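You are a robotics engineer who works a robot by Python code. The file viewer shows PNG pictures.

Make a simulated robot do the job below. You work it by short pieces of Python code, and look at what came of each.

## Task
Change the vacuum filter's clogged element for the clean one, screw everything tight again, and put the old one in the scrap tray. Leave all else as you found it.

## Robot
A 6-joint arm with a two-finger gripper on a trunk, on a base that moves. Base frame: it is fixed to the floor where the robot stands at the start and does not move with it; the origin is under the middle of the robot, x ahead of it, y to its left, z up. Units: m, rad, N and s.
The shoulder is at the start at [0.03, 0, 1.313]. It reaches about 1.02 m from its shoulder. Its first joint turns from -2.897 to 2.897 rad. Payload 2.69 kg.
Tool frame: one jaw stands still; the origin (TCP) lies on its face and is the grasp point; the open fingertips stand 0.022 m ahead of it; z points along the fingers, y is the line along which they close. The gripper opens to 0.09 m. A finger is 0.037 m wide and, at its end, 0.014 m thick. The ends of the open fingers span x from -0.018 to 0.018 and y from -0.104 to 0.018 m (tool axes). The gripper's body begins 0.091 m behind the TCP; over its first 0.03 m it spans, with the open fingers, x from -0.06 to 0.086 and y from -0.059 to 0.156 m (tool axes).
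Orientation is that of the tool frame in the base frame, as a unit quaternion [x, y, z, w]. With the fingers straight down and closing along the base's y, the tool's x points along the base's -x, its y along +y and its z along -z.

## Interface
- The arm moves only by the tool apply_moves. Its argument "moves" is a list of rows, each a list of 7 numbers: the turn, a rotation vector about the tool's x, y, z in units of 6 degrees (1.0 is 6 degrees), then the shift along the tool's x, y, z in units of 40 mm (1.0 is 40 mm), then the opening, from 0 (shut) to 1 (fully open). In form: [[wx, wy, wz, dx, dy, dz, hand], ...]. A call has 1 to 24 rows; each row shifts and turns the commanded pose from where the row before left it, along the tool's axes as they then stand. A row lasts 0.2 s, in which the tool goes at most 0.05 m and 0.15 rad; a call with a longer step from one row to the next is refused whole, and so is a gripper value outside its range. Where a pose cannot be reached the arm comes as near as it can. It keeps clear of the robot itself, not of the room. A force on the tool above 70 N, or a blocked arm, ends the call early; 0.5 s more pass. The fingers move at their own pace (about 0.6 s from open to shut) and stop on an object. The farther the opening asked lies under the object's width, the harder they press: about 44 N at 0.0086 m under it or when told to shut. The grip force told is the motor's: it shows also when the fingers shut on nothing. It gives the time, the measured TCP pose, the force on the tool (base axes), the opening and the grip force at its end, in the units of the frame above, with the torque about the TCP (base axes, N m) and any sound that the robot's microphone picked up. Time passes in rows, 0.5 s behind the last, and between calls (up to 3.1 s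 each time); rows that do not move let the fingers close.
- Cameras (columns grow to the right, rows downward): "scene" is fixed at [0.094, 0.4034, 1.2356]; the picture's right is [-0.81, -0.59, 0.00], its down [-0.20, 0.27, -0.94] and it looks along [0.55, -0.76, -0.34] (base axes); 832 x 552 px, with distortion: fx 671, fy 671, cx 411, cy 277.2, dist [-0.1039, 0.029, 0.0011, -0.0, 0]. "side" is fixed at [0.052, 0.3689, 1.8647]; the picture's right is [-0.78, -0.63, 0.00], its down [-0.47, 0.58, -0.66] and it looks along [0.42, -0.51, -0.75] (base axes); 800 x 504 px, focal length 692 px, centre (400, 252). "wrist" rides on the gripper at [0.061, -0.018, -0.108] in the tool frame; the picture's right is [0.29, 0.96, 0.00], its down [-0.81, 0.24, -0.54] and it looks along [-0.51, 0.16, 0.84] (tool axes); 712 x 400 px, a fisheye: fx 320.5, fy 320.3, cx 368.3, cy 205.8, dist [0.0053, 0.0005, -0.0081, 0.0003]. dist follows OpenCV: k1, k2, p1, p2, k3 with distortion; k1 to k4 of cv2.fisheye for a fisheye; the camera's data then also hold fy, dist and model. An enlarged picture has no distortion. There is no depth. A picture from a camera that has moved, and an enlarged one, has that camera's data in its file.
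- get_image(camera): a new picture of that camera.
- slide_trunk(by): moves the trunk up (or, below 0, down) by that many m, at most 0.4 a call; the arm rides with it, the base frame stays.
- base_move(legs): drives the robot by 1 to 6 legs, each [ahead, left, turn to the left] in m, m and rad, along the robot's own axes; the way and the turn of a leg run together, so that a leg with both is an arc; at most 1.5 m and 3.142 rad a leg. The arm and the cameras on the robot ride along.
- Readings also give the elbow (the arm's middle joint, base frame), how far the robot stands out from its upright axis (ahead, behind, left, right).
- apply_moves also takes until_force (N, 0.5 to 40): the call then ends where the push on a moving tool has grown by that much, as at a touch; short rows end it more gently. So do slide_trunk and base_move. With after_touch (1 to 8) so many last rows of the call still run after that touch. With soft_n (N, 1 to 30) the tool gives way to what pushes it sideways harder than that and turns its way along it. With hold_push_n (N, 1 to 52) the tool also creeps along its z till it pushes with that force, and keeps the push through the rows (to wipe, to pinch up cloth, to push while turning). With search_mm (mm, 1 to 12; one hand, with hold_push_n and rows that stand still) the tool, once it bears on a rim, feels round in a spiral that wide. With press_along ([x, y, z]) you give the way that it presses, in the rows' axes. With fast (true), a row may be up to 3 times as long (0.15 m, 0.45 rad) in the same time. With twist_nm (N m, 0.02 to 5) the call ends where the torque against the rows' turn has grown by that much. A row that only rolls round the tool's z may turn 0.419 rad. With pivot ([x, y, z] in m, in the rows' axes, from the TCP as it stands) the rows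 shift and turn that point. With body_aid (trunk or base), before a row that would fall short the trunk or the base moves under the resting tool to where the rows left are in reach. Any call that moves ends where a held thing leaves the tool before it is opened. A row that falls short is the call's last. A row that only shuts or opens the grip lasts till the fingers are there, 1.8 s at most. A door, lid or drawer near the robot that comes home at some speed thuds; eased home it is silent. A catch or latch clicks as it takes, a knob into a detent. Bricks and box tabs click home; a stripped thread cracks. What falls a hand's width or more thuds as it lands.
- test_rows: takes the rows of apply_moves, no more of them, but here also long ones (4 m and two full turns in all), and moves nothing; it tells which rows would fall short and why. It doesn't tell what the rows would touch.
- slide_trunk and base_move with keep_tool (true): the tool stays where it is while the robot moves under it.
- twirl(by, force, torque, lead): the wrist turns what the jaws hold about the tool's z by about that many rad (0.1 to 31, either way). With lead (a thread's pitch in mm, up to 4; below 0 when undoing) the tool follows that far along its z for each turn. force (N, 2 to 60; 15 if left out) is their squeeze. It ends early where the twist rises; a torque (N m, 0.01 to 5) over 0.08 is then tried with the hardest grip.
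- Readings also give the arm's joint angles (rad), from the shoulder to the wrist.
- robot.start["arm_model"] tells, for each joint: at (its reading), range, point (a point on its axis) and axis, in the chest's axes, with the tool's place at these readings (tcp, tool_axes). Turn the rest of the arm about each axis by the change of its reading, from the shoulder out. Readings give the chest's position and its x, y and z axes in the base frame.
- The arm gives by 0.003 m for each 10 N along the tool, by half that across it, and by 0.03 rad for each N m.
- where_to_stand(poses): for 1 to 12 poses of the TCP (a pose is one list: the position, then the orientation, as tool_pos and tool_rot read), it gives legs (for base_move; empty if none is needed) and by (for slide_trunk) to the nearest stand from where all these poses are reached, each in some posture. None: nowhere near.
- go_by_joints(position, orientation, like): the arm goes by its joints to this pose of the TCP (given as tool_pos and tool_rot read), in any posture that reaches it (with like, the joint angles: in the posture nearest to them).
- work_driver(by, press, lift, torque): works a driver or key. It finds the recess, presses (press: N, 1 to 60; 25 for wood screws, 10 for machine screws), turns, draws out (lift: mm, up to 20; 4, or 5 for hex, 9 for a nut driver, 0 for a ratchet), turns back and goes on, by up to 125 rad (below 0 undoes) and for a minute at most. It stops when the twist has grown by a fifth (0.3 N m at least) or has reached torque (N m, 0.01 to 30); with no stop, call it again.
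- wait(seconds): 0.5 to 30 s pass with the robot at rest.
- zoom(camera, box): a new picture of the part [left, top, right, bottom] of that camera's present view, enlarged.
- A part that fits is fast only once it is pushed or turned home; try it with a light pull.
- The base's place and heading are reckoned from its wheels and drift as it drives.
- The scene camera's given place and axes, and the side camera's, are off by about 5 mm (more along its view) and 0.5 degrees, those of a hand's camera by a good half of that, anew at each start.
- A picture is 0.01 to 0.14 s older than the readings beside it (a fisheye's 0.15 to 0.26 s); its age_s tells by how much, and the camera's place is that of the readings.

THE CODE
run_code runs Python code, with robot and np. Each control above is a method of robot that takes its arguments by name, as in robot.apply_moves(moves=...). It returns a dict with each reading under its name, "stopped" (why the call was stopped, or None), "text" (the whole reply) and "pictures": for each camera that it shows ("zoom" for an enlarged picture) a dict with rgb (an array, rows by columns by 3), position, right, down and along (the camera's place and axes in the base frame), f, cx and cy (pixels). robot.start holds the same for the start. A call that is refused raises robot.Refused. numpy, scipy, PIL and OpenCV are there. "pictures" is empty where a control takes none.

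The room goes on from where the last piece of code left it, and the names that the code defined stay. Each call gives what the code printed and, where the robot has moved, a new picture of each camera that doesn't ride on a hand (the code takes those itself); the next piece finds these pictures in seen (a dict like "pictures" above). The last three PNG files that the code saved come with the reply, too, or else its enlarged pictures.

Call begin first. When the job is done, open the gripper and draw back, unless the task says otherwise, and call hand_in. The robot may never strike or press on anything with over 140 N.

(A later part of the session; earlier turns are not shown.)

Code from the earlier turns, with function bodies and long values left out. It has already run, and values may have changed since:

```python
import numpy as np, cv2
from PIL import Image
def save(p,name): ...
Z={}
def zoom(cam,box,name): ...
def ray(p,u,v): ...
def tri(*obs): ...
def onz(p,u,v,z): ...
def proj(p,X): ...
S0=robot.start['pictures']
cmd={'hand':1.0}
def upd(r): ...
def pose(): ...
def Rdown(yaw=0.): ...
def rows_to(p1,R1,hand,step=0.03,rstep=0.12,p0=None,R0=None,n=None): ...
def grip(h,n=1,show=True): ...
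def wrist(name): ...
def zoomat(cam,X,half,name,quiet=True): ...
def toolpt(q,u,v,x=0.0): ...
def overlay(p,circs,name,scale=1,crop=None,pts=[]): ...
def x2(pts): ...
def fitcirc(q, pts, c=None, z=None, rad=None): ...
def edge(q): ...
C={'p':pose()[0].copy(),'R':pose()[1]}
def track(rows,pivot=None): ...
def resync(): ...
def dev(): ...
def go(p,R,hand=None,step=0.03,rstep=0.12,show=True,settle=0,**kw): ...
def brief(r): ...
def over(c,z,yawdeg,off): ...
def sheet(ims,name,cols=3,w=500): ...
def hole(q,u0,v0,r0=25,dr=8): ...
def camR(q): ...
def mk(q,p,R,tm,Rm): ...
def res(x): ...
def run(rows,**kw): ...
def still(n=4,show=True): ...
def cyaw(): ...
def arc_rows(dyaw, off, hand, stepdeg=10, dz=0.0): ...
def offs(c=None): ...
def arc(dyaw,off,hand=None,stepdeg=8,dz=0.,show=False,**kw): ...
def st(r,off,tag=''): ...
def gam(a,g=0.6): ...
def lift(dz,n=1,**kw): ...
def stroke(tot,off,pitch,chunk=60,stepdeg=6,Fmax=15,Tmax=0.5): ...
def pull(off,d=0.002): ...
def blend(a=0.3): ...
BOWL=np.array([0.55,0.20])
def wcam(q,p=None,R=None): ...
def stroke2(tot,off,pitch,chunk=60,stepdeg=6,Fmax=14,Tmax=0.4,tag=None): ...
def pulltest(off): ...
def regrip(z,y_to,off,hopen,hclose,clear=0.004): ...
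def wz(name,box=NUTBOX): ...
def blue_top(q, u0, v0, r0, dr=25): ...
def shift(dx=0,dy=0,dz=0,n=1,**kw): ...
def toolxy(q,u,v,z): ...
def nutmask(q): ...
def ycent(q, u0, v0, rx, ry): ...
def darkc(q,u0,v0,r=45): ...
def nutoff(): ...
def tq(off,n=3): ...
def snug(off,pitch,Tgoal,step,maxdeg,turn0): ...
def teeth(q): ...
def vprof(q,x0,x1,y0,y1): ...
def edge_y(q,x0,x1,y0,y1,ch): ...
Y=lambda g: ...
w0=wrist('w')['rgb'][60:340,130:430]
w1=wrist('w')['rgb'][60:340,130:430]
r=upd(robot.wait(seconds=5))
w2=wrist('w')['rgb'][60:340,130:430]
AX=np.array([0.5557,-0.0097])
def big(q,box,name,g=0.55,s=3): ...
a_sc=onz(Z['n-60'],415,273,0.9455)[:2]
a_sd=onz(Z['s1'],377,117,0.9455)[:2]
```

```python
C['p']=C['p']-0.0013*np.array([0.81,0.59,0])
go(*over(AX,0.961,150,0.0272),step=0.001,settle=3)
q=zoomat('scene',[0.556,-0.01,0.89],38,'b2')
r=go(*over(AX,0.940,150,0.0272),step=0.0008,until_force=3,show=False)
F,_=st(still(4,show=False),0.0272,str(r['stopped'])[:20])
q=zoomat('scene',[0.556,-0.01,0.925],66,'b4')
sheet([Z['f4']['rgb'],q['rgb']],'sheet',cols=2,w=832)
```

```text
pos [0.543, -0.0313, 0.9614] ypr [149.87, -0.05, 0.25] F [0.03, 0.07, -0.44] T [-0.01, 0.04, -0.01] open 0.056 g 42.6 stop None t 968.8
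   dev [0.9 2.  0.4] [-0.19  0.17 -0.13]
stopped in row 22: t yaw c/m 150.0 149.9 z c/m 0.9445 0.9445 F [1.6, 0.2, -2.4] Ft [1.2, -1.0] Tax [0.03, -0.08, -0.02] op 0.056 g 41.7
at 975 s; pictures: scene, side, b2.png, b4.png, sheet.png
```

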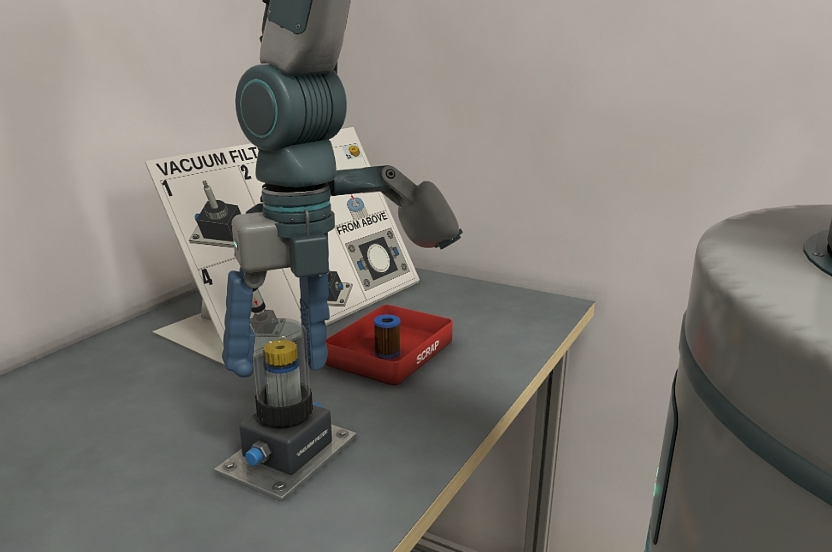

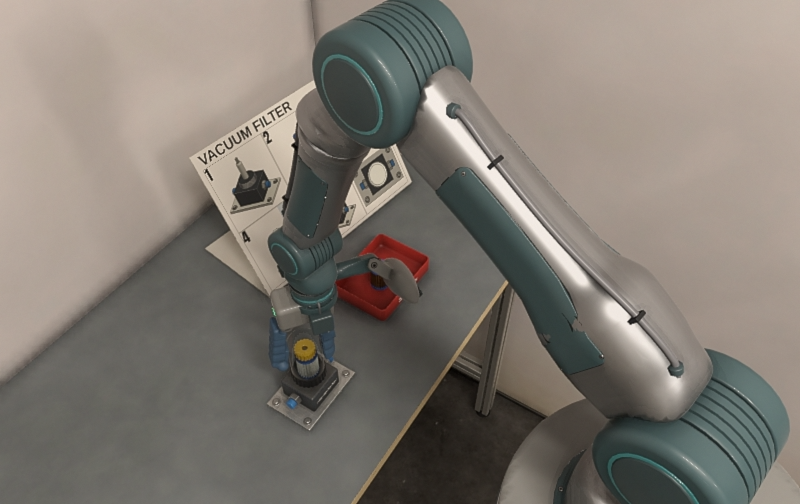

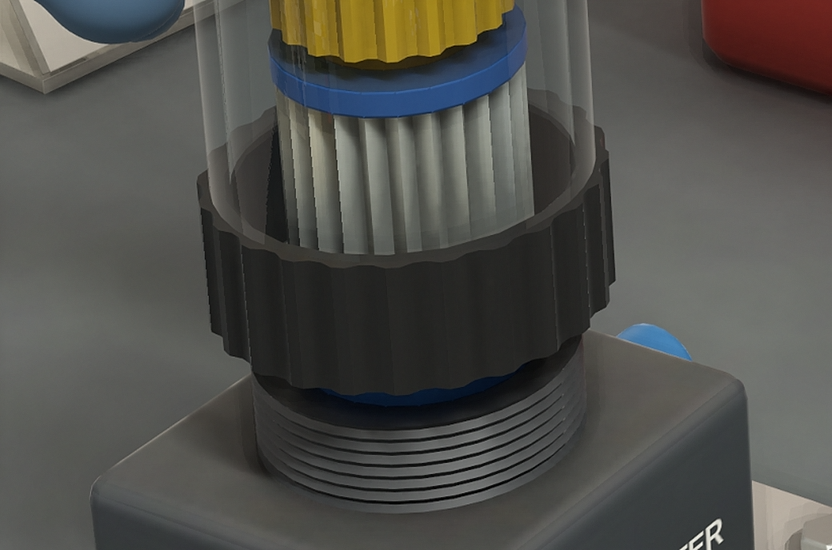

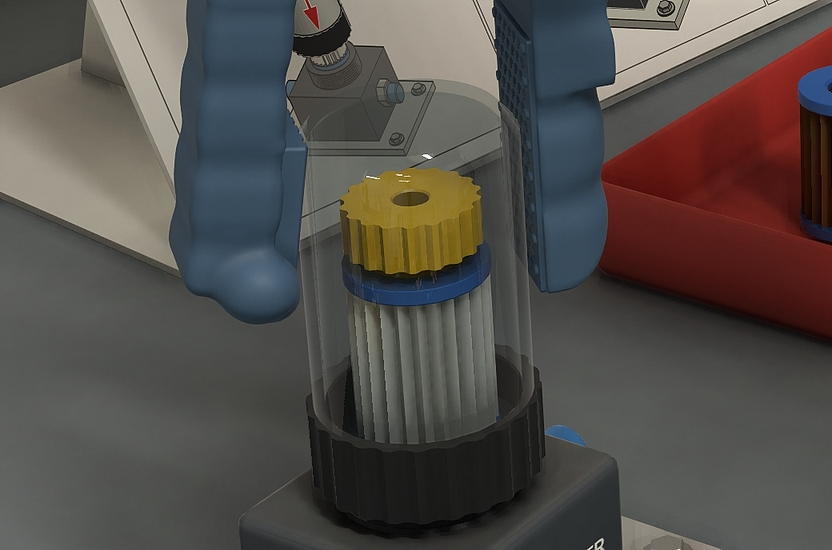

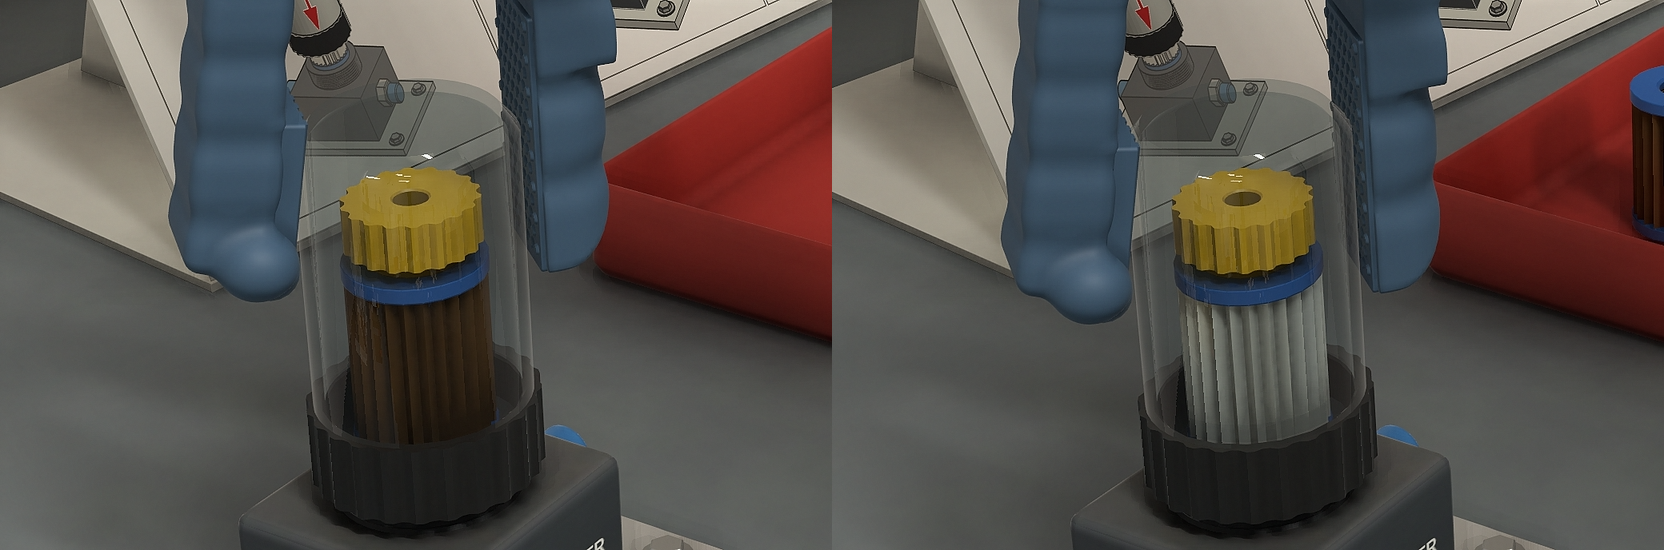

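```python
for i in range(6):
    lift(-0.0005);F,_=st(still(3,show=False),0.0272)
    if F[2]>2.5: break
OFFB=0.0270
b_turn=stroke2(-300,OFFB,0.002,chunk=30,tag=0,Tmax=0.25)
lift(0.003,3);F,_=st(still(4,show=False),OFFB,'pull')
lift(-0.002,2);st(still(3,show=False),OFFB)
q=zoomat('scene',[0.556,-0.01,0.915],58,'b4')
```

```text
yaw c/m 150.0 150.0 z c/m 0.9440 0.9445 F [-0.0, 2.4, 0.7] Ft [-1.2, -2.1] Tax [-0.04, -0.04, -0.07] op 0.056 g 42.4
 yaw c/m 150.0 150.0 z c/m 0.9435 0.9445 F [-0.5, 2.6, 0.6] Ft [-1.7, -2.0] Tax [-0.02, -0.11, -0.03] op 0.056 g 41.5
 yaw c/m 150.0 150.0 z c/m 0.9430 0.9445 F [0.4, 0.6, 3.3] Ft [0.1, -0.7] Tax [-0.12, 0.04, 0.05] op 0.056 g 41.7
-30 yaw c/m 120.0 120.0 z c/m 0.9428 0.9445 F [0.4, 0.3, 3.6] Ft [-0.1, -0.5] Tax [-0.04, 0.01, -0.0] op 0.056 g 42.0
-60 yaw c/m 90.0 89.8 z c/m 0.9427 0.9460 F [0.1, -0.4, 4.0] Ft [0.3, -0.1] Tax [0.04, 0.11, 0.03] op 0.056 g 41.9
-90 yaw c/m 60.0 60.3 z c/m 0.9425 0.9450 F [0.8, -2.6, 3.7] Ft [1.8, -1.9] Tax [0.08, 0.06, 0.03] op 0.056 g 41.4
-120 yaw c/m 30.0 30.1 z c/m 0.9423 0.9443 F [-1.5, -1.8, 3.3] Ft [2.2, -0.8] Tax [0.06, 0.02, 0.03] op 0.056 g 41.5
-150 yaw c/m 0.0 -0.1 z c/m 0.9422 0.9429 F [-1.8, -2.8, 4.2] Ft [1.9, -2.8] Tax [0.09, -0.04, 0.04] op 0.056 g 41.7
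-180 yaw c/m -30.0 -30.3 z c/m 0.9420 0.9441 F [-3.1, -1.6, 3.7] Ft [1.9, -2.9] Tax [0.28, -0.37, 0.06] op 0.056 g 41.5
-210 yaw c/m -60.0 -60.0 z c/m 0.9418 0.9429 F [-3.5, -1.9, 4.1] Ft [0.1, -4.0] Tax [0.23, -0.45, -0.04] op 0.056 g 42.1
-240 yaw c/m -90.0 -90.0 z c/m 0.9417 0.9436 F [-3.2, -0.5, 4.5] Ft [-0.5, -3.1] Tax [0.19, -0.52, -0.02] op 0.056 g 42.0
-270 yaw c/m -120.0 -120.0 z c/m 0.9415 0.9445 F [-3.7, 0.9, 4.5] Ft [-1.1, -3.7] Tax [0.15, -0.49, 0.04] op 0.056 g 41.9
-300 yaw c/m -150.0 -149.7 z c/m 0.9413 0.9439 F [-0.6, 1.5, 3.5] Ft [0.2, -1.6] Tax [-0.35, -0.23, 0.06] op 0.056 g 41.5
pull yaw c/m -150.0 -149.7 z c/m 0.9443 0.9439 F [-1.0, 3.0, -1.9] Ft [0.6, -3.1] Tax [-0.23, -0.2, 0.03] op 0.056 g 41.7
 yaw c/m -150.0 -149.7 z c/m 0.9423 0.9439 F [-1.9, 2.8, 3.3] Ft [-0.3, -3.4] Tax [-0.32, -0.28, 0.0] op 0.056 g 41.6
at 1000 s; pictures: scene, side, b4.png
```

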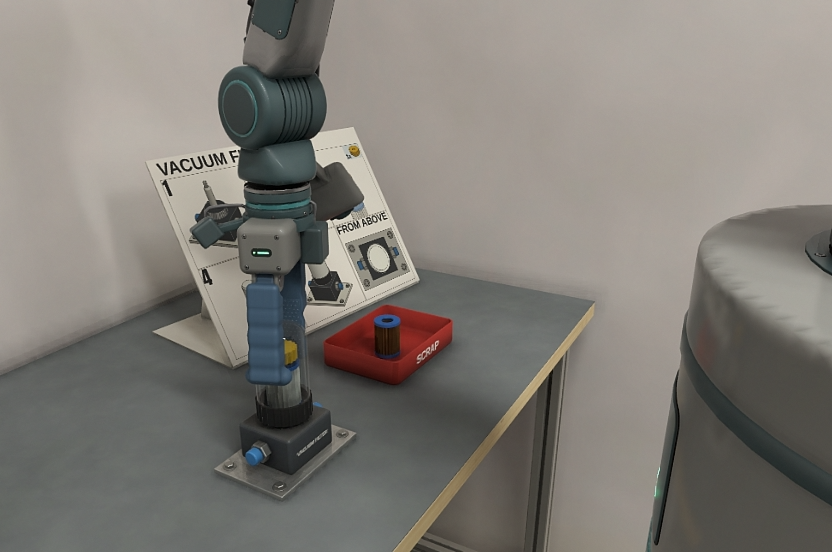

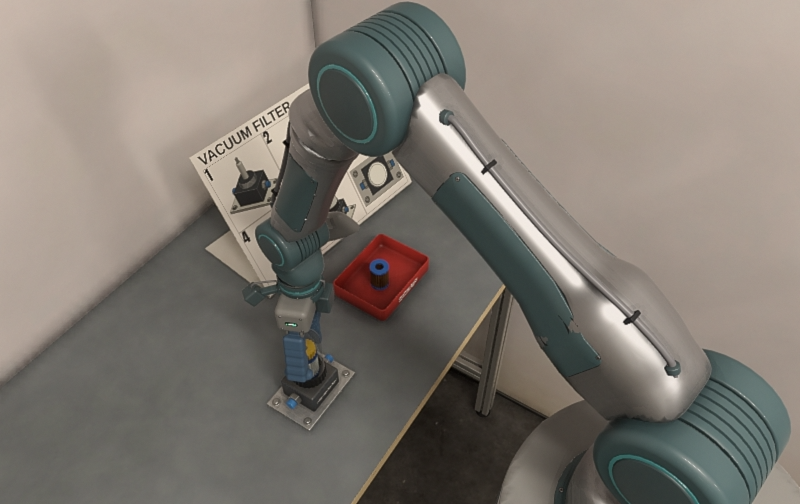

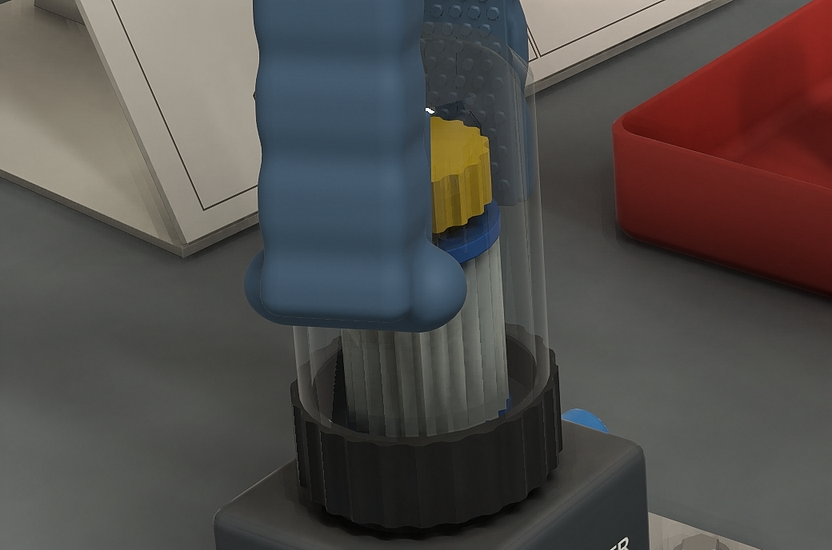

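```python
lift(0.001)
zb=0.940
for k in range(2):
    regrip(zb,150,OFFB,0.82,[0.68,0.56])
    b_turn+=stroke2(-300,OFFB,0.002,chunk=60,tag=b_turn,Tmax=0.2)
    zb-=0.00167
regrip(0.934,150,OFFB,0.82,[0.68,0.56,0.3])
q=zoomat('scene',[0.556,-0.01,0.915],58,'b4')
a=Z['f1']['rgb'][:,240:600];b=q['rgb'][:,240:600]
Image.fromarray(gam(np.hstack([a,b]))).resize((1440,1100),Image.BICUBIC).save('cmp.png')
```

```text
mean dev [0.   0.78 0.8 ]
grip yaw c/m 150.0 149.9 z c/m 0.9400 0.9397 F [-1.6, 2.2, 0.8] Ft [-2.5, -1.2] Tax [-0.03, -0.03, -0.05] op 0.0575 g 35.1
-360 yaw c/m 90.0 89.8 z c/m 0.9397 0.9397 F [0.9, -1.1, 0.6] Ft [1.1, -0.9] Tax [0.03, -0.03, -0.01] op 0.0575 g 34.8
-420 yaw c/m 30.0 29.7 z c/m 0.9393 0.9382 F [0.1, -2.7, 1.1] Ft [1.2, -2.4] Tax [0.05, -0.07, -0.01] op 0.0575 g 34.9
-480 yaw c/m -30.0 -30.0 z c/m 0.9390 0.9381 F [-1.1, -2.8, 1.0] Ft [-0.4, -2.9] Tax [0.02, -0.1, -0.01] op 0.0575 g 34.7
-540 yaw c/m -90.0 -90.3 z c/m 0.9387 0.9375 F [-3.7, -0.7, 0.1] Ft [-0.7, -3.7] Tax [0.01, -0.09, -0.01] op 0.0575 g 34.5
-600 yaw c/m -150.0 -150.1 z c/m 0.9383 0.9384 F [-1.3, 2.4, 0.0] Ft [0.1, -2.7] Tax [-0.02, -0.06, 0.01] op 0.0575 g 34.1
mean dev [-0.65  0.28 -0.45]
grip yaw c/m 150.0 149.7 z c/m 0.9383 0.9383 F [1.0, 0.1, 0.7] Ft [0.8, -0.5] Tax [0.01, -0.04, 0.06] op 0.0566 g 31.2
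-660 yaw c/m 90.0 89.8 z c/m 0.9380 0.9376 F [1.8, -1.4, 0.2] Ft [1.4, -1.9] Tax [-0.03, -0.06, -0.04] op 0.0566 g 30.8
-720 yaw c/m 30.0 29.8 z c/m 0.9377 0.9358 F [1.2, -2.5, 0.0] Ft [0.2, -2.7] Tax [0.0, -0.12, -0.0] op 0.0566 g 30.2
-780 yaw c/m -30.0 -30.1 z c/m 0.9373 0.9372 F [-1.0, -1.9, 0.4] Ft [-0.1, -2.2] Tax [-0.01, -0.08, -0.01] op 0.0566 g 30.3
-840 yaw c/m -90.0 -90.2 z c/m 0.9370 0.9359 F [-4.4, -0.3, 0.0] Ft [-0.3, -4.4] Tax [-0.03, -0.08, 0.0] op 0.0566 g 30.4
-900 yaw c/m -150.0 -150.3 z c/m 0.9367 0.9362 F [-1.4, 2.2, 1.1] Ft [-0.1, -2.6] Tax [-0.03, -0.08, 0.02] op 0.0566 g 30.4
mean dev [ 0.1   0.   -0.18]
grip yaw c/m 150.0 150.0 z c/m 0.9340 0.9337 F [0.0, 2.8, 0.8] Ft [-1.4, -2.4] Tax [0.01, 0.0, -0.04] op 0.0571 g 43.3
at 1079 s; pictures: scene, side, b4.png, cmp.png
```

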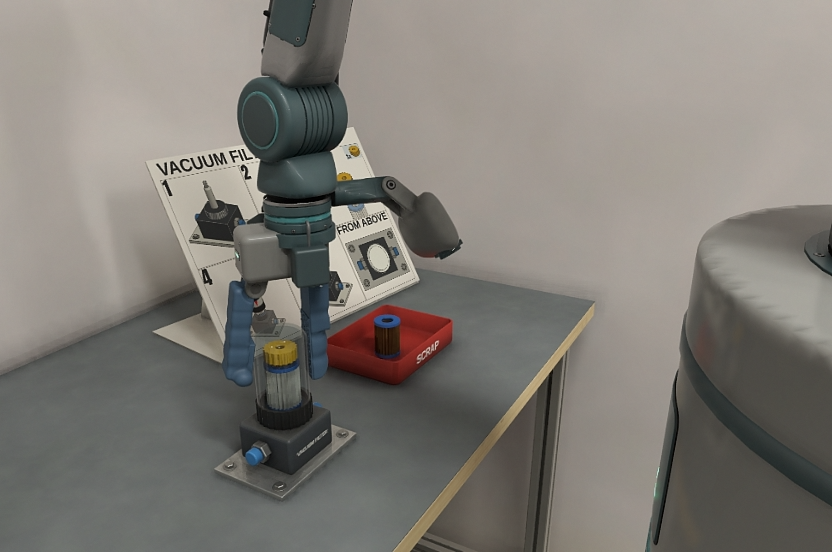

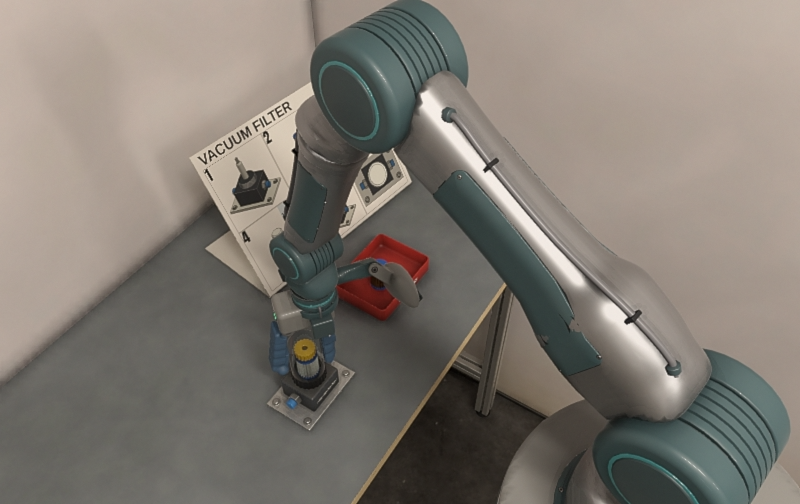

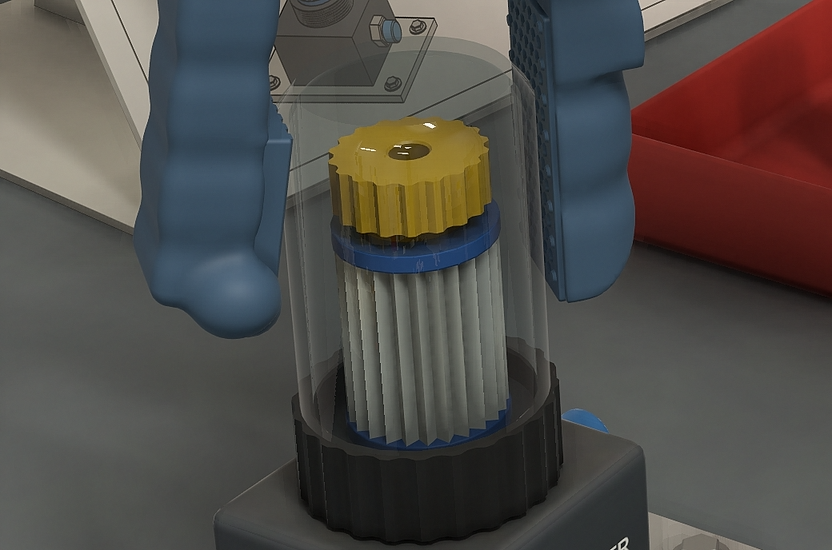

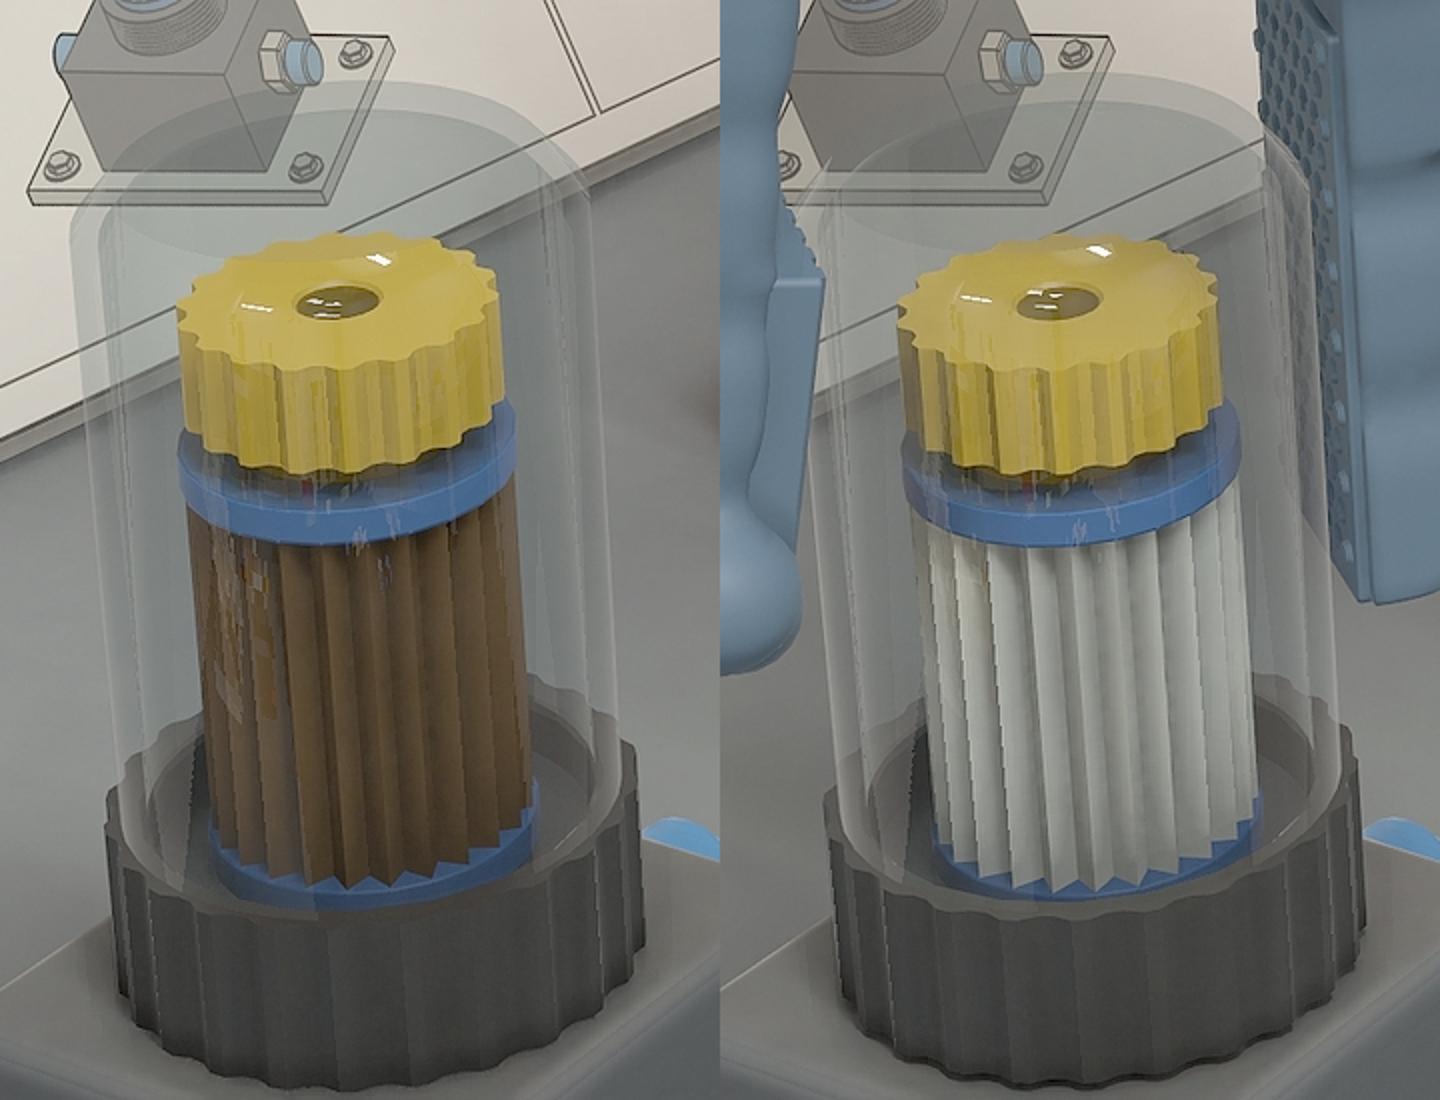

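```python
OFFB=0.0268
go(*over(AX,C['p'][2],150,OFFB),show=False)
b_turn+=stroke2(-120,OFFB,0.002,chunk=30,tag=b_turn,Tmax=0.2)
b_turn+=snug(OFFB,0.002,0.47,4,120,b_turn)
q=zoomat('scene',[0.556,-0.01,0.915],58,'b4')
```

```text
-930 yaw c/m 120.0 119.6 z c/m 0.9338 0.9340 F [2.1, 0.4, 0.6] Ft [0.7, -2.0] Tax [0.0, -0.02, -0.06] op 0.0571 g 42.9
-960 yaw c/m 90.0 89.7 z c/m 0.9337 0.9344 F [2.4, -1.1, 0.3] Ft [1.1, -2.4] Tax [0.02, -0.04, 0.02] op 0.0571 g 43.2
-990 yaw c/m 60.0 60.0 z c/m 0.9335 0.9338 F [1.9, -1.8, 0.8] Ft [0.7, -2.5] Tax [0.04, -0.04, -0.03] op 0.0571 g 43.1
-1020 yaw c/m 30.0 29.7 z c/m 0.9333 0.9348 F [2.0, -1.2, 0.7] Ft [-1.1, -2.0] Tax [0.02, -0.02, -0.04] op 0.0571 g 42.6
-1024 yaw 26.0 25.8 Tz 0.028 F [-0.  -2.6  0.5] 0.0571
-1028 yaw 22.0 21.6 Tz 0.010 F [ 0.4 -2.6  0.6] 0.0571
-1032 yaw 18.0 17.9 Tz 0.027 F [-0.  -3.1  0.6] 0.0571
-1036 yaw 14.0 13.6 Tz 0.012 F [ 0.  -4.4  0.8] 0.0571
-1040 yaw 10.0 10.0 Tz 0.021 F [ 1.  -3.2  0.5] 0.0571
-1044 yaw 6.0 6.0 Tz 0.023 F [-0.1 -4.4  0.8] 0.0571
-1048 yaw 2.0 1.9 Tz 0.006 F [-0.4 -4.6  0.8] 0.0571
-1052 yaw -2.0 -2.1 Tz 0.014 F [ 0.5 -3.1  0.7] 0.0571
-1056 yaw -6.0 -6.0 Tz 0.018 F [-0.4 -5.4  1.1] 0.0571
-1060 yaw -10.0 -9.8 Tz 0.080 F [-0.2 -3.   1.3] 0.0571
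-1064 yaw -14.0 -13.7 Tz 0.133 F [ 0.7 -3.3  1.7] 0.0571
-1068 yaw -18.0 -17.6 Tz 0.214 F [-0.7 -3.4  1.6] 0.0571
-1072 yaw -22.0 -21.8 Tz 0.256 F [-1.  -3.3  2. ] 0.0571
-1076 yaw -26.0 -25.8 Tz 0.306 F [-3.8 -3.1  2. ] 0.0571
-1080 yaw -30.0 -29.7 Tz 0.325 F [-1.7 -1.6  1.1] 0.0571
-1084 yaw -34.0 -32.0 Tz 1.138 F [-5.1 -2.8  2.2] 0.0566
at 1122 s; pictures: scene, side, b4.png
```

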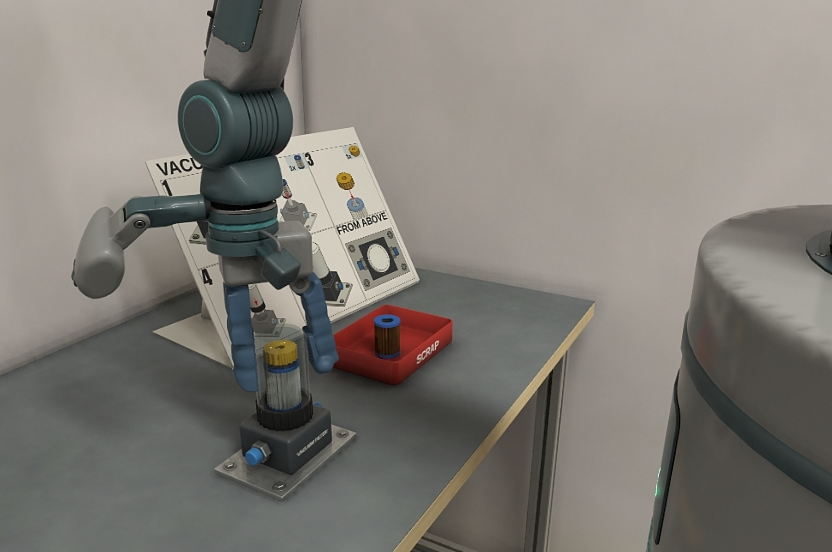

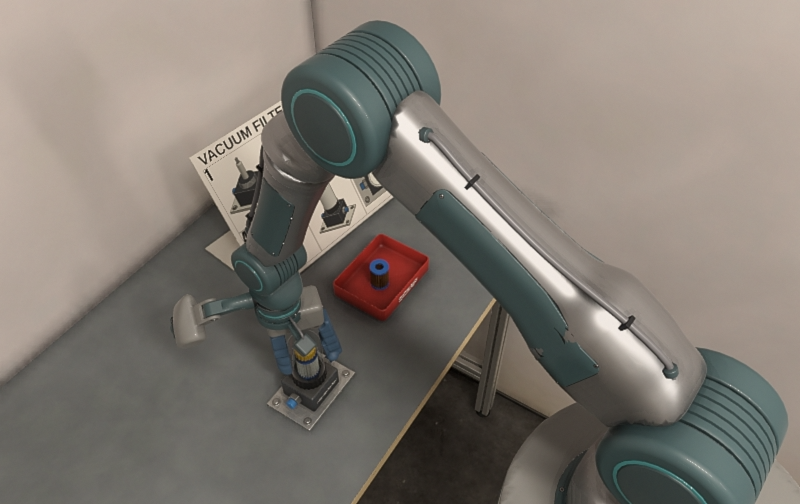

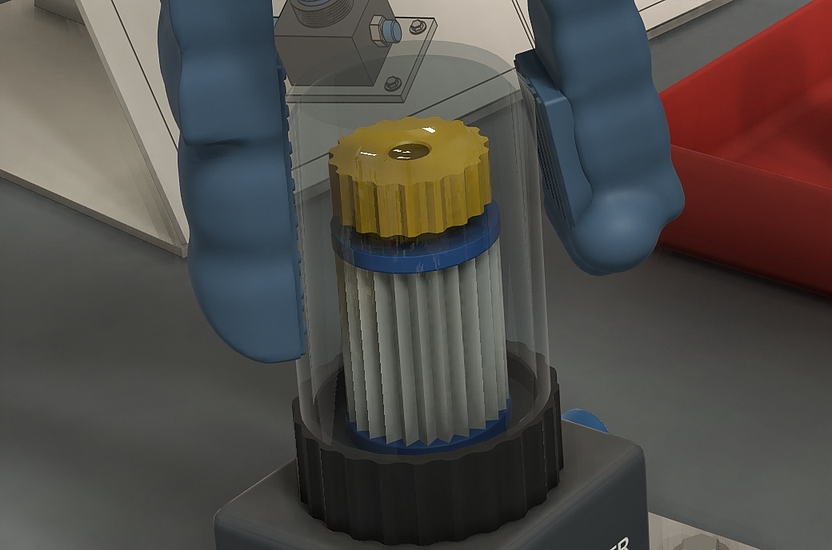

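```python
r=run(arc_rows(1.3,OFFB,cmd['hand'],stepdeg=0.7)+[[0,0,0,0,0,0,cmd['hand']]]*3,pivot=[0,-OFFB,0]);st(r,OFFB)
for h in [0.66,0.85]: run([[0,0,0,0,0,0,h]])
st(still(3,show=False),OFFB)
y=cyaw()
go(*over(AX,C['p'][2],y,0.033),step=0.002,show=False)
go(*over(AX,1.03,y,0.033),step=0.008,hand=1.0,until_force=4)
go([0.50,-0.06,1.13],Rdown(np.radians(-15)),step=0.025,show=False)
go([0.36,-0.32,1.13],Rdown(0),step=0.025,settle=3)
q=zoomat('scene',[0.556,-0.01,0.915],58,'fin')
a=Z['f1']['rgb'][:,240:600];b=q['rgb'][:,240:600]
Image.fromarray(gam(np.hstack([a,b]))).resize((1440,1100),Image.BICUBIC).save('cmp.png')
for nm in('f1','fin'):
    a=Z[nm]
    print(nm,'bore front edge',edge_y(a,398,418,155,166,Y).mean().round(2),'bowl top',edge_y(a,445,470,36,52,Y).mean().round(2),'nut lower outline',edge_y(a,350,470,215,243,lambda g:g[...,0]-g[...,2]).mean().round(2))
print(darkc(Z['n-60'],415,273),darkc(Z['n120'],415,273),darkc(Z['n2'],415,275))
```

```text
yaw c/m -32.7 -32.0 z c/m 0.9330 0.9334 F [-4.3, -1.4, 1.8] Ft [2.9, -3.5] Tax [0.28, -0.38, 0.67] op 0.0566 g 41.6
 yaw c/m -32.7 -32.0 z c/m 0.9330 0.9331 F [-0.0, 1.3, 0.4] Ft [0.7, 1.1] Tax [-0.06, -0.01, 0.03] op 0.0756 g 0.1
pos [0.5749, 0.0187, 1.0303] ypr [-32.63, -0.08, 0.14] F [-0.7, -0.4, 0.3] T [0.0, 0.01, -0.02] open 0.0899 g 0.0 stop None t 1131.6
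   dev [1.4 0.6 0.3] [ 0.08 -0.14  0.07]
pos [0.3599, -0.319, 1.1317] ypr [-0.23, 0.0, 0.0] F [-0.26, 0.09, -0.28] T [0.01, 0.0, -0.03] open 0.0899 g 0.0 stop None t 1137.2
   dev [-0.1  1.   1.7] [-0.   -0.   -0.23]
f1 bore front edge 157.78 bowl top 42.29 nut lower outline 231.1
fin bore front edge 158.38 bowl top 42.29 nut lower outline 231.59
(np.float64(415.27934875749787), np.float64(274.69323050556983), np.int32(1167)) (np.float64(415.47879858657245), np.float64(274.62455830388694), np.int32(1132)) (np.float64(415.0935875216638), np.float64(275.1897746967071), np.int32(1154))
at 1137 s; pictures: scene, side, fin.png, cmp.png
```

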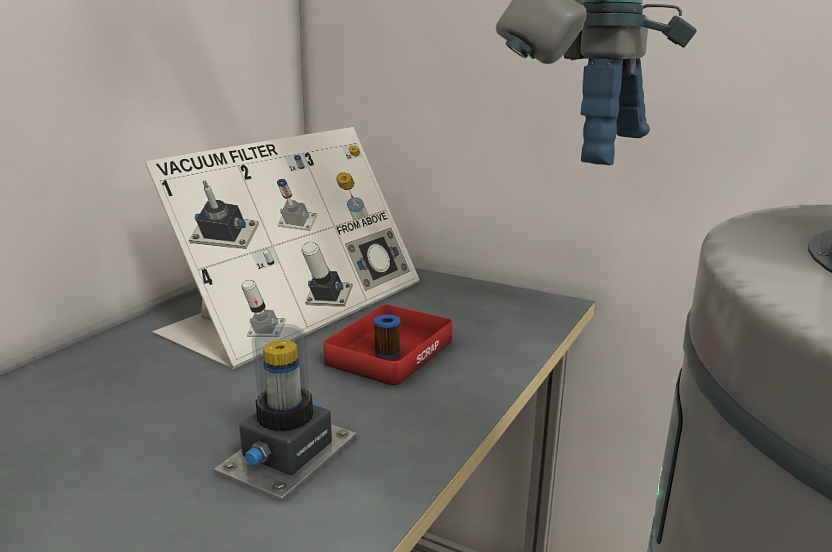

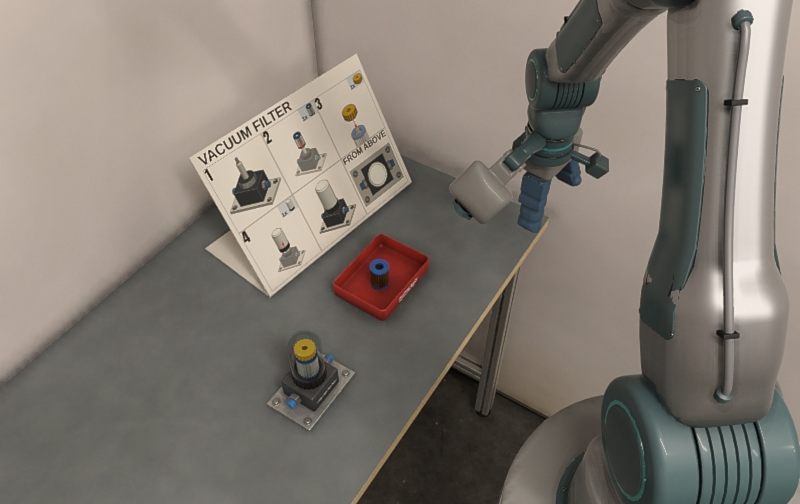

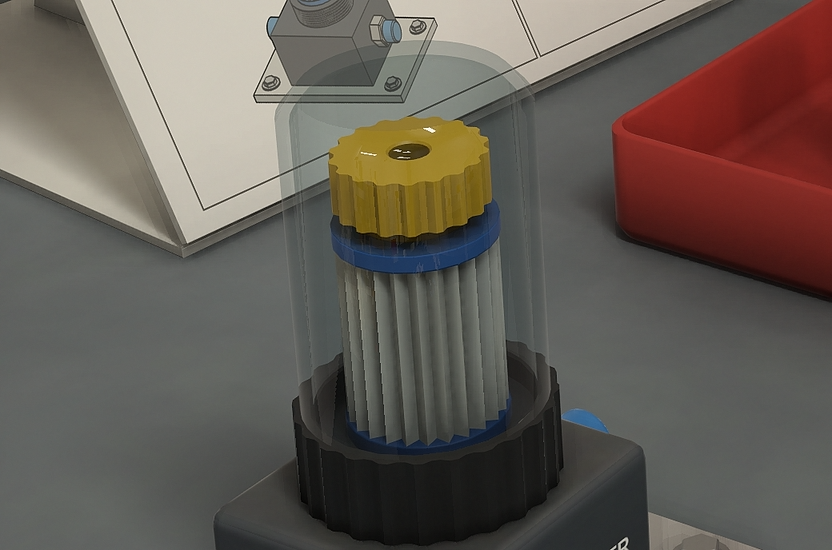

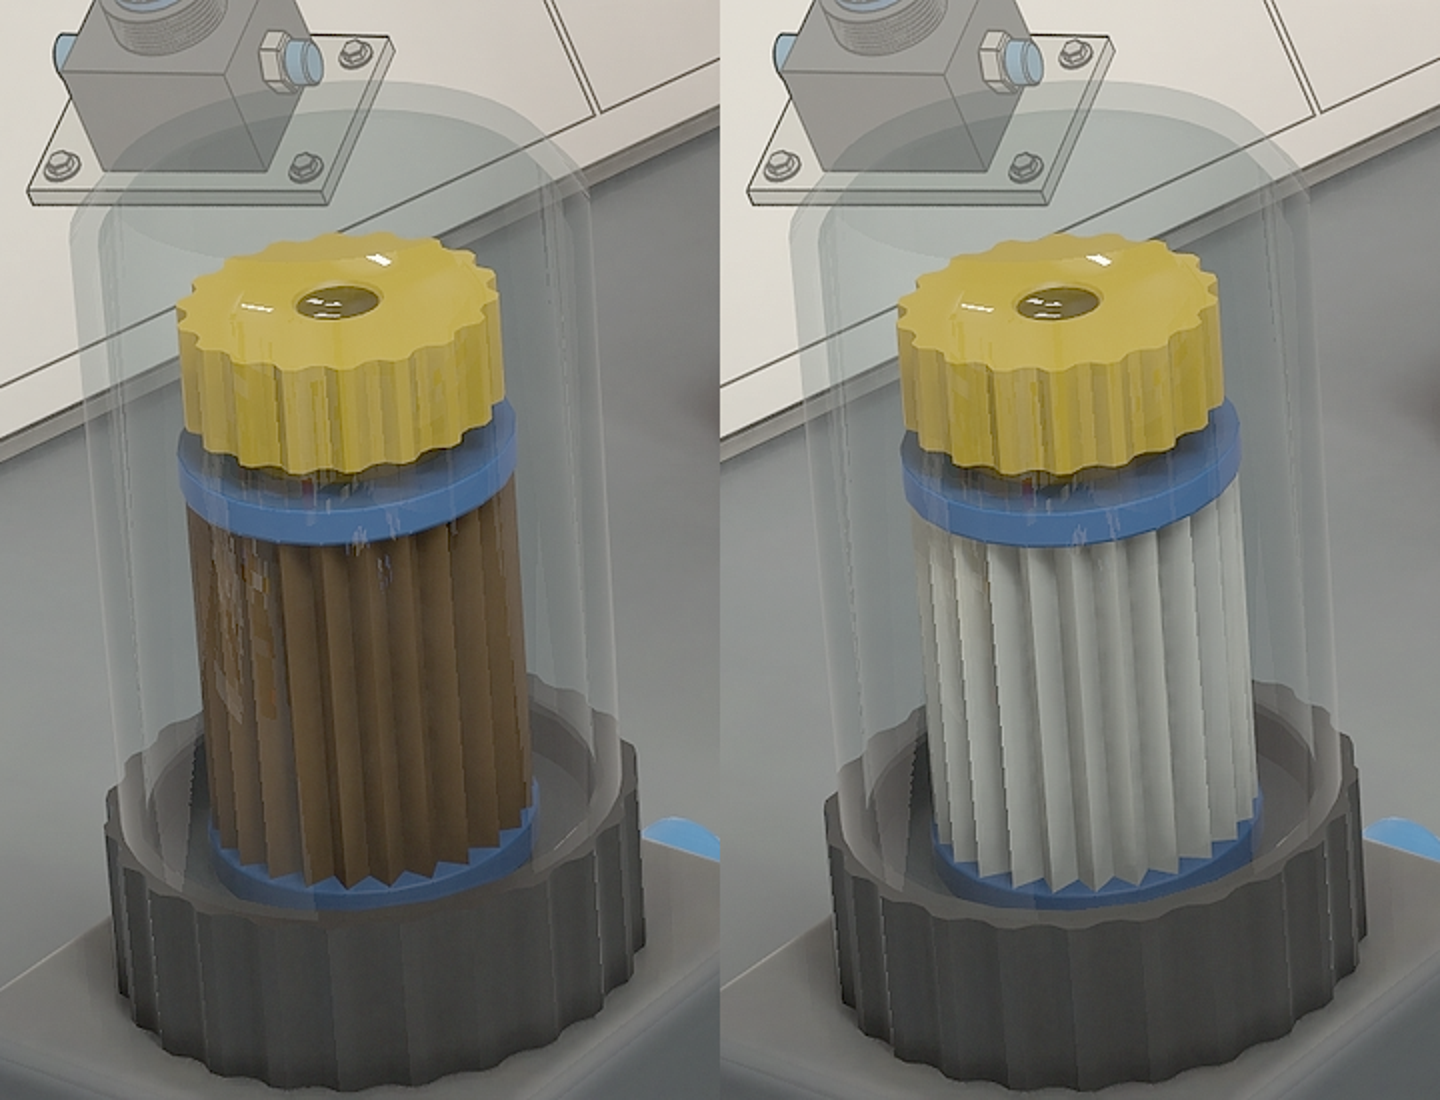

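```python
from scipy.ndimage import map_coordinates
def wphase(q,lo=70,hi=210):
    # phase of the flutes on the nut's side facing the scene camera, in the base frame (deg)
    g=cv2.GaussianBlur(q['rgb'].astype(np.float32),(0,0),0.6);m=(g[...,0]-g[...,2])/(g[...,0]+10)
    c=a_sc;out=[]
    a=np.radians(np.linspace(100,175,151));zz=np.arange(0.9300,0.9375,0.00005);E=[]
    for t in a:
        uv=proj(q,np.stack([c[0]+0.017*np.cos(t)+0*zz,c[1]+0.017*np.sin(t)+0*zz,zz],1))
        val=map_coordinates(g[...,0],[uv[:,1],uv[:,0]],order=1);d=np.gradient(val);E.append(zz[np.argmax(d)])
    E=np.array(E);A_=np.stack([np.ones_like(a),np.cos(a),np.sin(a),np.cos(20*a),np.sin(20*a)],1);x=np.linalg.lstsq(A_,E,rcond=None)[0]
    return round(np.degrees(np.arctan2(x[4],x[3]))/20,2),round(np.hypot(x[3],x[4])*1000,3),round(E.mean()*1000,3)
for nm in('f1','f5','n-60','n120','n2','f7','fin'): print(nm,wphase(Z[nm]))
s0=robot.get_image(camera='side')['pictures']['side'];c0=robot.get_image(camera='scene')['pictures']['scene']
d=np.abs(s0['rgb'].astype(int)-S0['side']['rgb'].astype(int)).max(2);d2=np.abs(c0['rgb'].astype(int)-S0['scene']['rgb'].astype(int)).max(2)
sheet([np.clip(np.stack([d]*3,-1)*4,0,255).astype(np.uint8),np.clip(np.stack([d2]*3,-1)*4,0,255).astype(np.uint8)],'diff',cols=2,w=800)
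ims=[]
for nm in('f5','n2','f7'):
    q=Z[nm];u,v=proj(q,[a_sc[0],a_sc[1],0.940])[0];k=q['f']/3620;ims.append(cv2.resize(q['rgb'][int(v-80*k):int(v+90*k),int(u-110*k):int(u+110*k)],(660,510),interpolation=cv2.INTER_CUBIC))
sheet(ims,'sheet',cols=3,w=600)
```

```text
f1 (np.float64(3.79), np.float64(0.347), np.float64(933.904))
f5 (np.float64(3.81), np.float64(0.345), np.float64(933.86))
n-60 (np.float64(3.76), np.float64(0.329), np.float64(933.851))
n120 (np.float64(3.78), np.float64(0.331), np.float64(933.828))
n2 (np.float64(6.1), np.float64(0.325), np.float64(933.767))
f7 (np.float64(0.84), np.float64(0.346), np.float64(933.738))
fin (np.float64(0.96), np.float64(0.322), np.float64(933.781))
at 1137 s; pictures: diff.png, sheet.png
```

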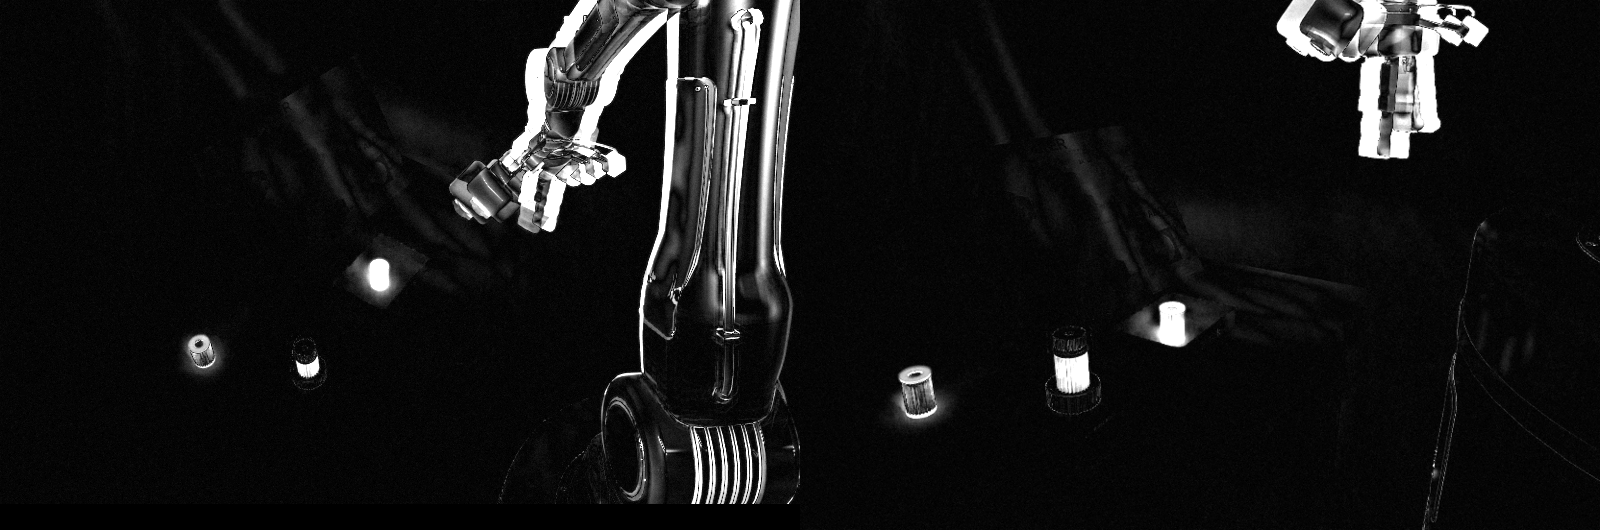

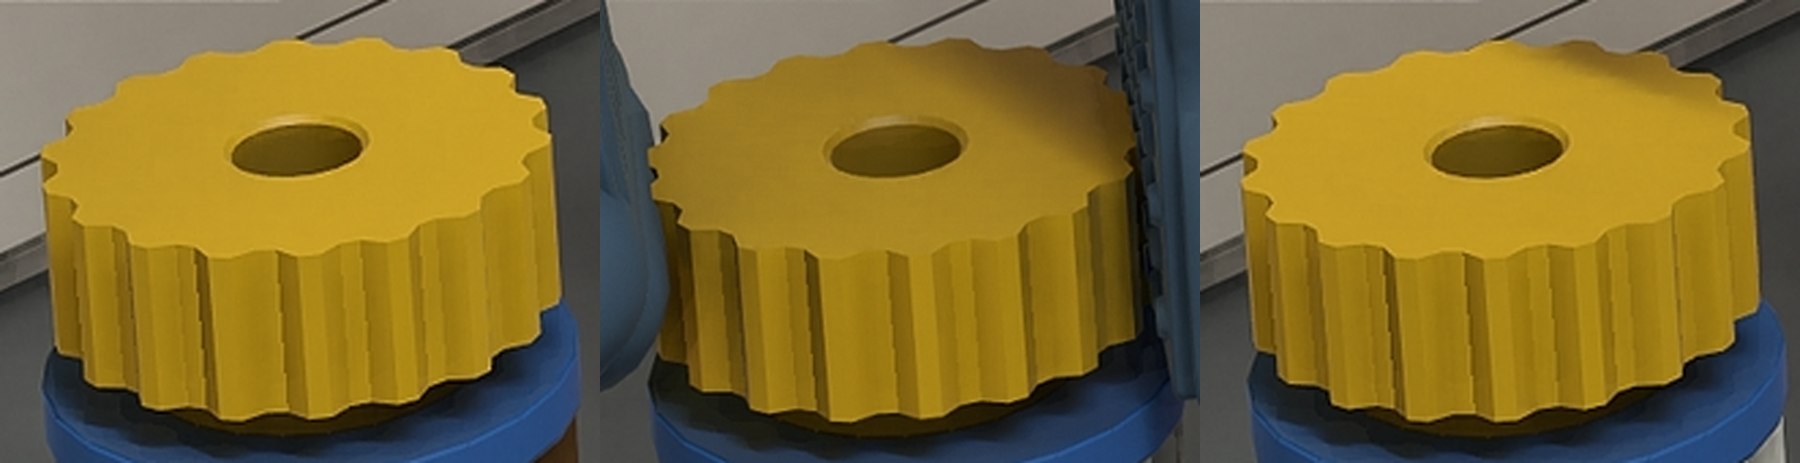

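```python
go([0.50,-0.06,1.13],Rdown(np.radians(-60)),step=0.025,show=False)
go(*over(AX,1.03,-150,0.034),step=0.02,hand=0.85,settle=3)
go(*over(AX,0.938,-150,0.034),step=0.006,until_force=3,settle=2)
OFFB=0.0268
go(*over(AX,0.938,-150,OFFB),step=0.002,settle=2,show=False)
for h in [0.68,0.56,0.45]: run([[0,0,0,0,0,0,h]])
st(still(4,show=False),OFFB,'grip')
u_turn=0
for i in range(5):
    r=run(arc_rows(1.5,OFFB,0.45)+[[0,0,0,0,0,0,0.45]]*2,pivot=[0,-OFFB,0]);u_turn+=1.5
    F,Ta=st(r,OFFB)
    assert abs(Ta[2])<1.5
u_turn+=stroke2(292.5,OFFB,0.002,chunk=58.5,tag=u_turn,Tmax=0.6)
regrip(0.9397,-150,OFFB,0.82,[0.68,0.56,0.45])
u_turn+=stroke2(300,OFFB,0.002,chunk=60,tag=u_turn,Tmax=0.3)
```

```text
pos [0.5728, -0.0382, 1.0313] ypr [-149.98, -0.17, 0.19] F [0.14, 0.04, 0.09] T [0.01, 0.01, 0.0] open 0.0768 g 0.1 stop None t 1144.1
   dev [0.1 0.9 1.3] [-0.25  0.05  0.02]
pos [0.5738, -0.0386, 0.9394] ypr [-149.87, -0.17, 0.19] F [-0.14, -0.45, -0.36] T [0.02, 0.01, -0.01] open 0.0768 g 0.0 stop None t 1148.3
   dev [1.1 0.5 1.4] [-0.25  0.05  0.13]
grip yaw c/m -150.0 -150.3 z c/m 0.9380 0.9396 F [-0.6, 2.8, 1.0] Ft [0.9, -2.8] Tax [-0.05, -0.06, 0.01] op 0.056 g 42.8
 yaw c/m -148.5 -149.5 z c/m 0.9380 0.9390 F [-2.6, 1.8, 1.0] Ft [-1.3, -2.8] Tax [-0.01, -0.08, -0.36] op 0.056 g 42.1
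 yaw c/m -147.0 -147.8 z c/m 0.9380 0.9392 F [-2.0, 1.4, 1.1] Ft [-0.9, -2.3] Tax [-0.02, -0.07, -0.36] op 0.056 g 42.8
 yaw c/m -145.5 -146.3 z c/m 0.9380 0.9392 F [-2.3, 1.8, 1.3] Ft [-0.9, -2.8] Tax [-0.03, -0.11, -0.33] op 0.056 g 42.5
 yaw c/m -144.0 -145.0 z c/m 0.9380 0.9392 F [-2.5, 1.9, 1.2] Ft [-0.9, -3.0] Tax [0.01, -0.09, -0.31] op 0.056 g 42.4
 yaw c/m -142.5 -143.2 z c/m 0.9380 0.9395 F [-2.7, 1.2, 1.1] Ft [-1.5, -2.5] Tax [-0.0, -0.07, -0.32] op 0.056 g 42.5
66 yaw c/m -84.0 -84.0 z c/m 0.9383 0.9397 F [-3.6, 0.3, 1.4] Ft [0.7, -3.5] Tax [0.01, -0.12, -0.01] op 0.056 g 42.3
124 yaw c/m -25.5 -25.7 z c/m 0.9386 0.9394 F [-6.6, -0.9, 2.1] Ft [5.5, -3.6] Tax [0.32, -0.39, 0.03] op 0.056 g 42.1
183 yaw c/m 33.0 32.6 z c/m 0.9390 0.9403 F [-4.6, -3.6, 0.9] Ft [5.9, -0.6] Tax [-0.01, -0.02, 0.01] op 0.056 g 41.9
241 yaw c/m 91.5 91.1 z c/m 0.9393 0.9398 F [-2.2, -4.9, 0.9] Ft [4.9, 2.3] Tax [0.18, 0.17, 0.0] op 0.056 g 42.1
300 yaw c/m 150.0 149.7 z c/m 0.9396 0.9409 F [1.6, 0.4, 1.0] Ft [1.2, -1.1] Tax [-0.2, 0.23, 0.05] op 0.056 g 42.0
mean dev [1.45 0.95 0.33]
grip yaw c/m -150.0 -150.1 z c/m 0.9397 0.9390 F [0.6, -0.5, 0.7] Ft [0.3, 0.7] Tax [-0.02, -0.07, 0.01] op 0.0561 g 42.6
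360 yaw c/m -90.0 -90.2 z c/m 0.9400 0.9411 F [-3.4, 0.1, 1.2] Ft [0.1, -3.4] Tax [-0.0, -0.14, -0.04] op 0.0561 g 42.6
420 yaw c/m -30.0 -30.1 z c/m 0.9404 0.9401 F [-5.1, -1.4, 1.4] Ft [3.7, -3.8] Tax [0.04, -0.1, -0.03] op 0.0561 g 42.8
480 yaw c/m 30.0 30.0 z c/m 0.9407 0.9411 F [-1.5, -4.1, 0.6] Ft [3.4, -2.8] Tax [0.03, -0.06, -0.02] op 0.0561 g 42.6
540 yaw c/m 90.0 89.7 z c/m 0.9410 0.9404 F [-2.2, -4.2, 0.7] Ft [4.2, 2.1] Tax [-0.02, -0.05, -0.02] op 0.0561 g 41.7
600 yaw c/m 150.0 149.7 z c/m 0.9414 0.9423 F [0.3, -0.5, 1.0] Ft [0.5, 0.3] Tax [-0.05, -0.02, 0.04] op 0.0561 g 41.5
at 1201 s; pictures: scene, side
```

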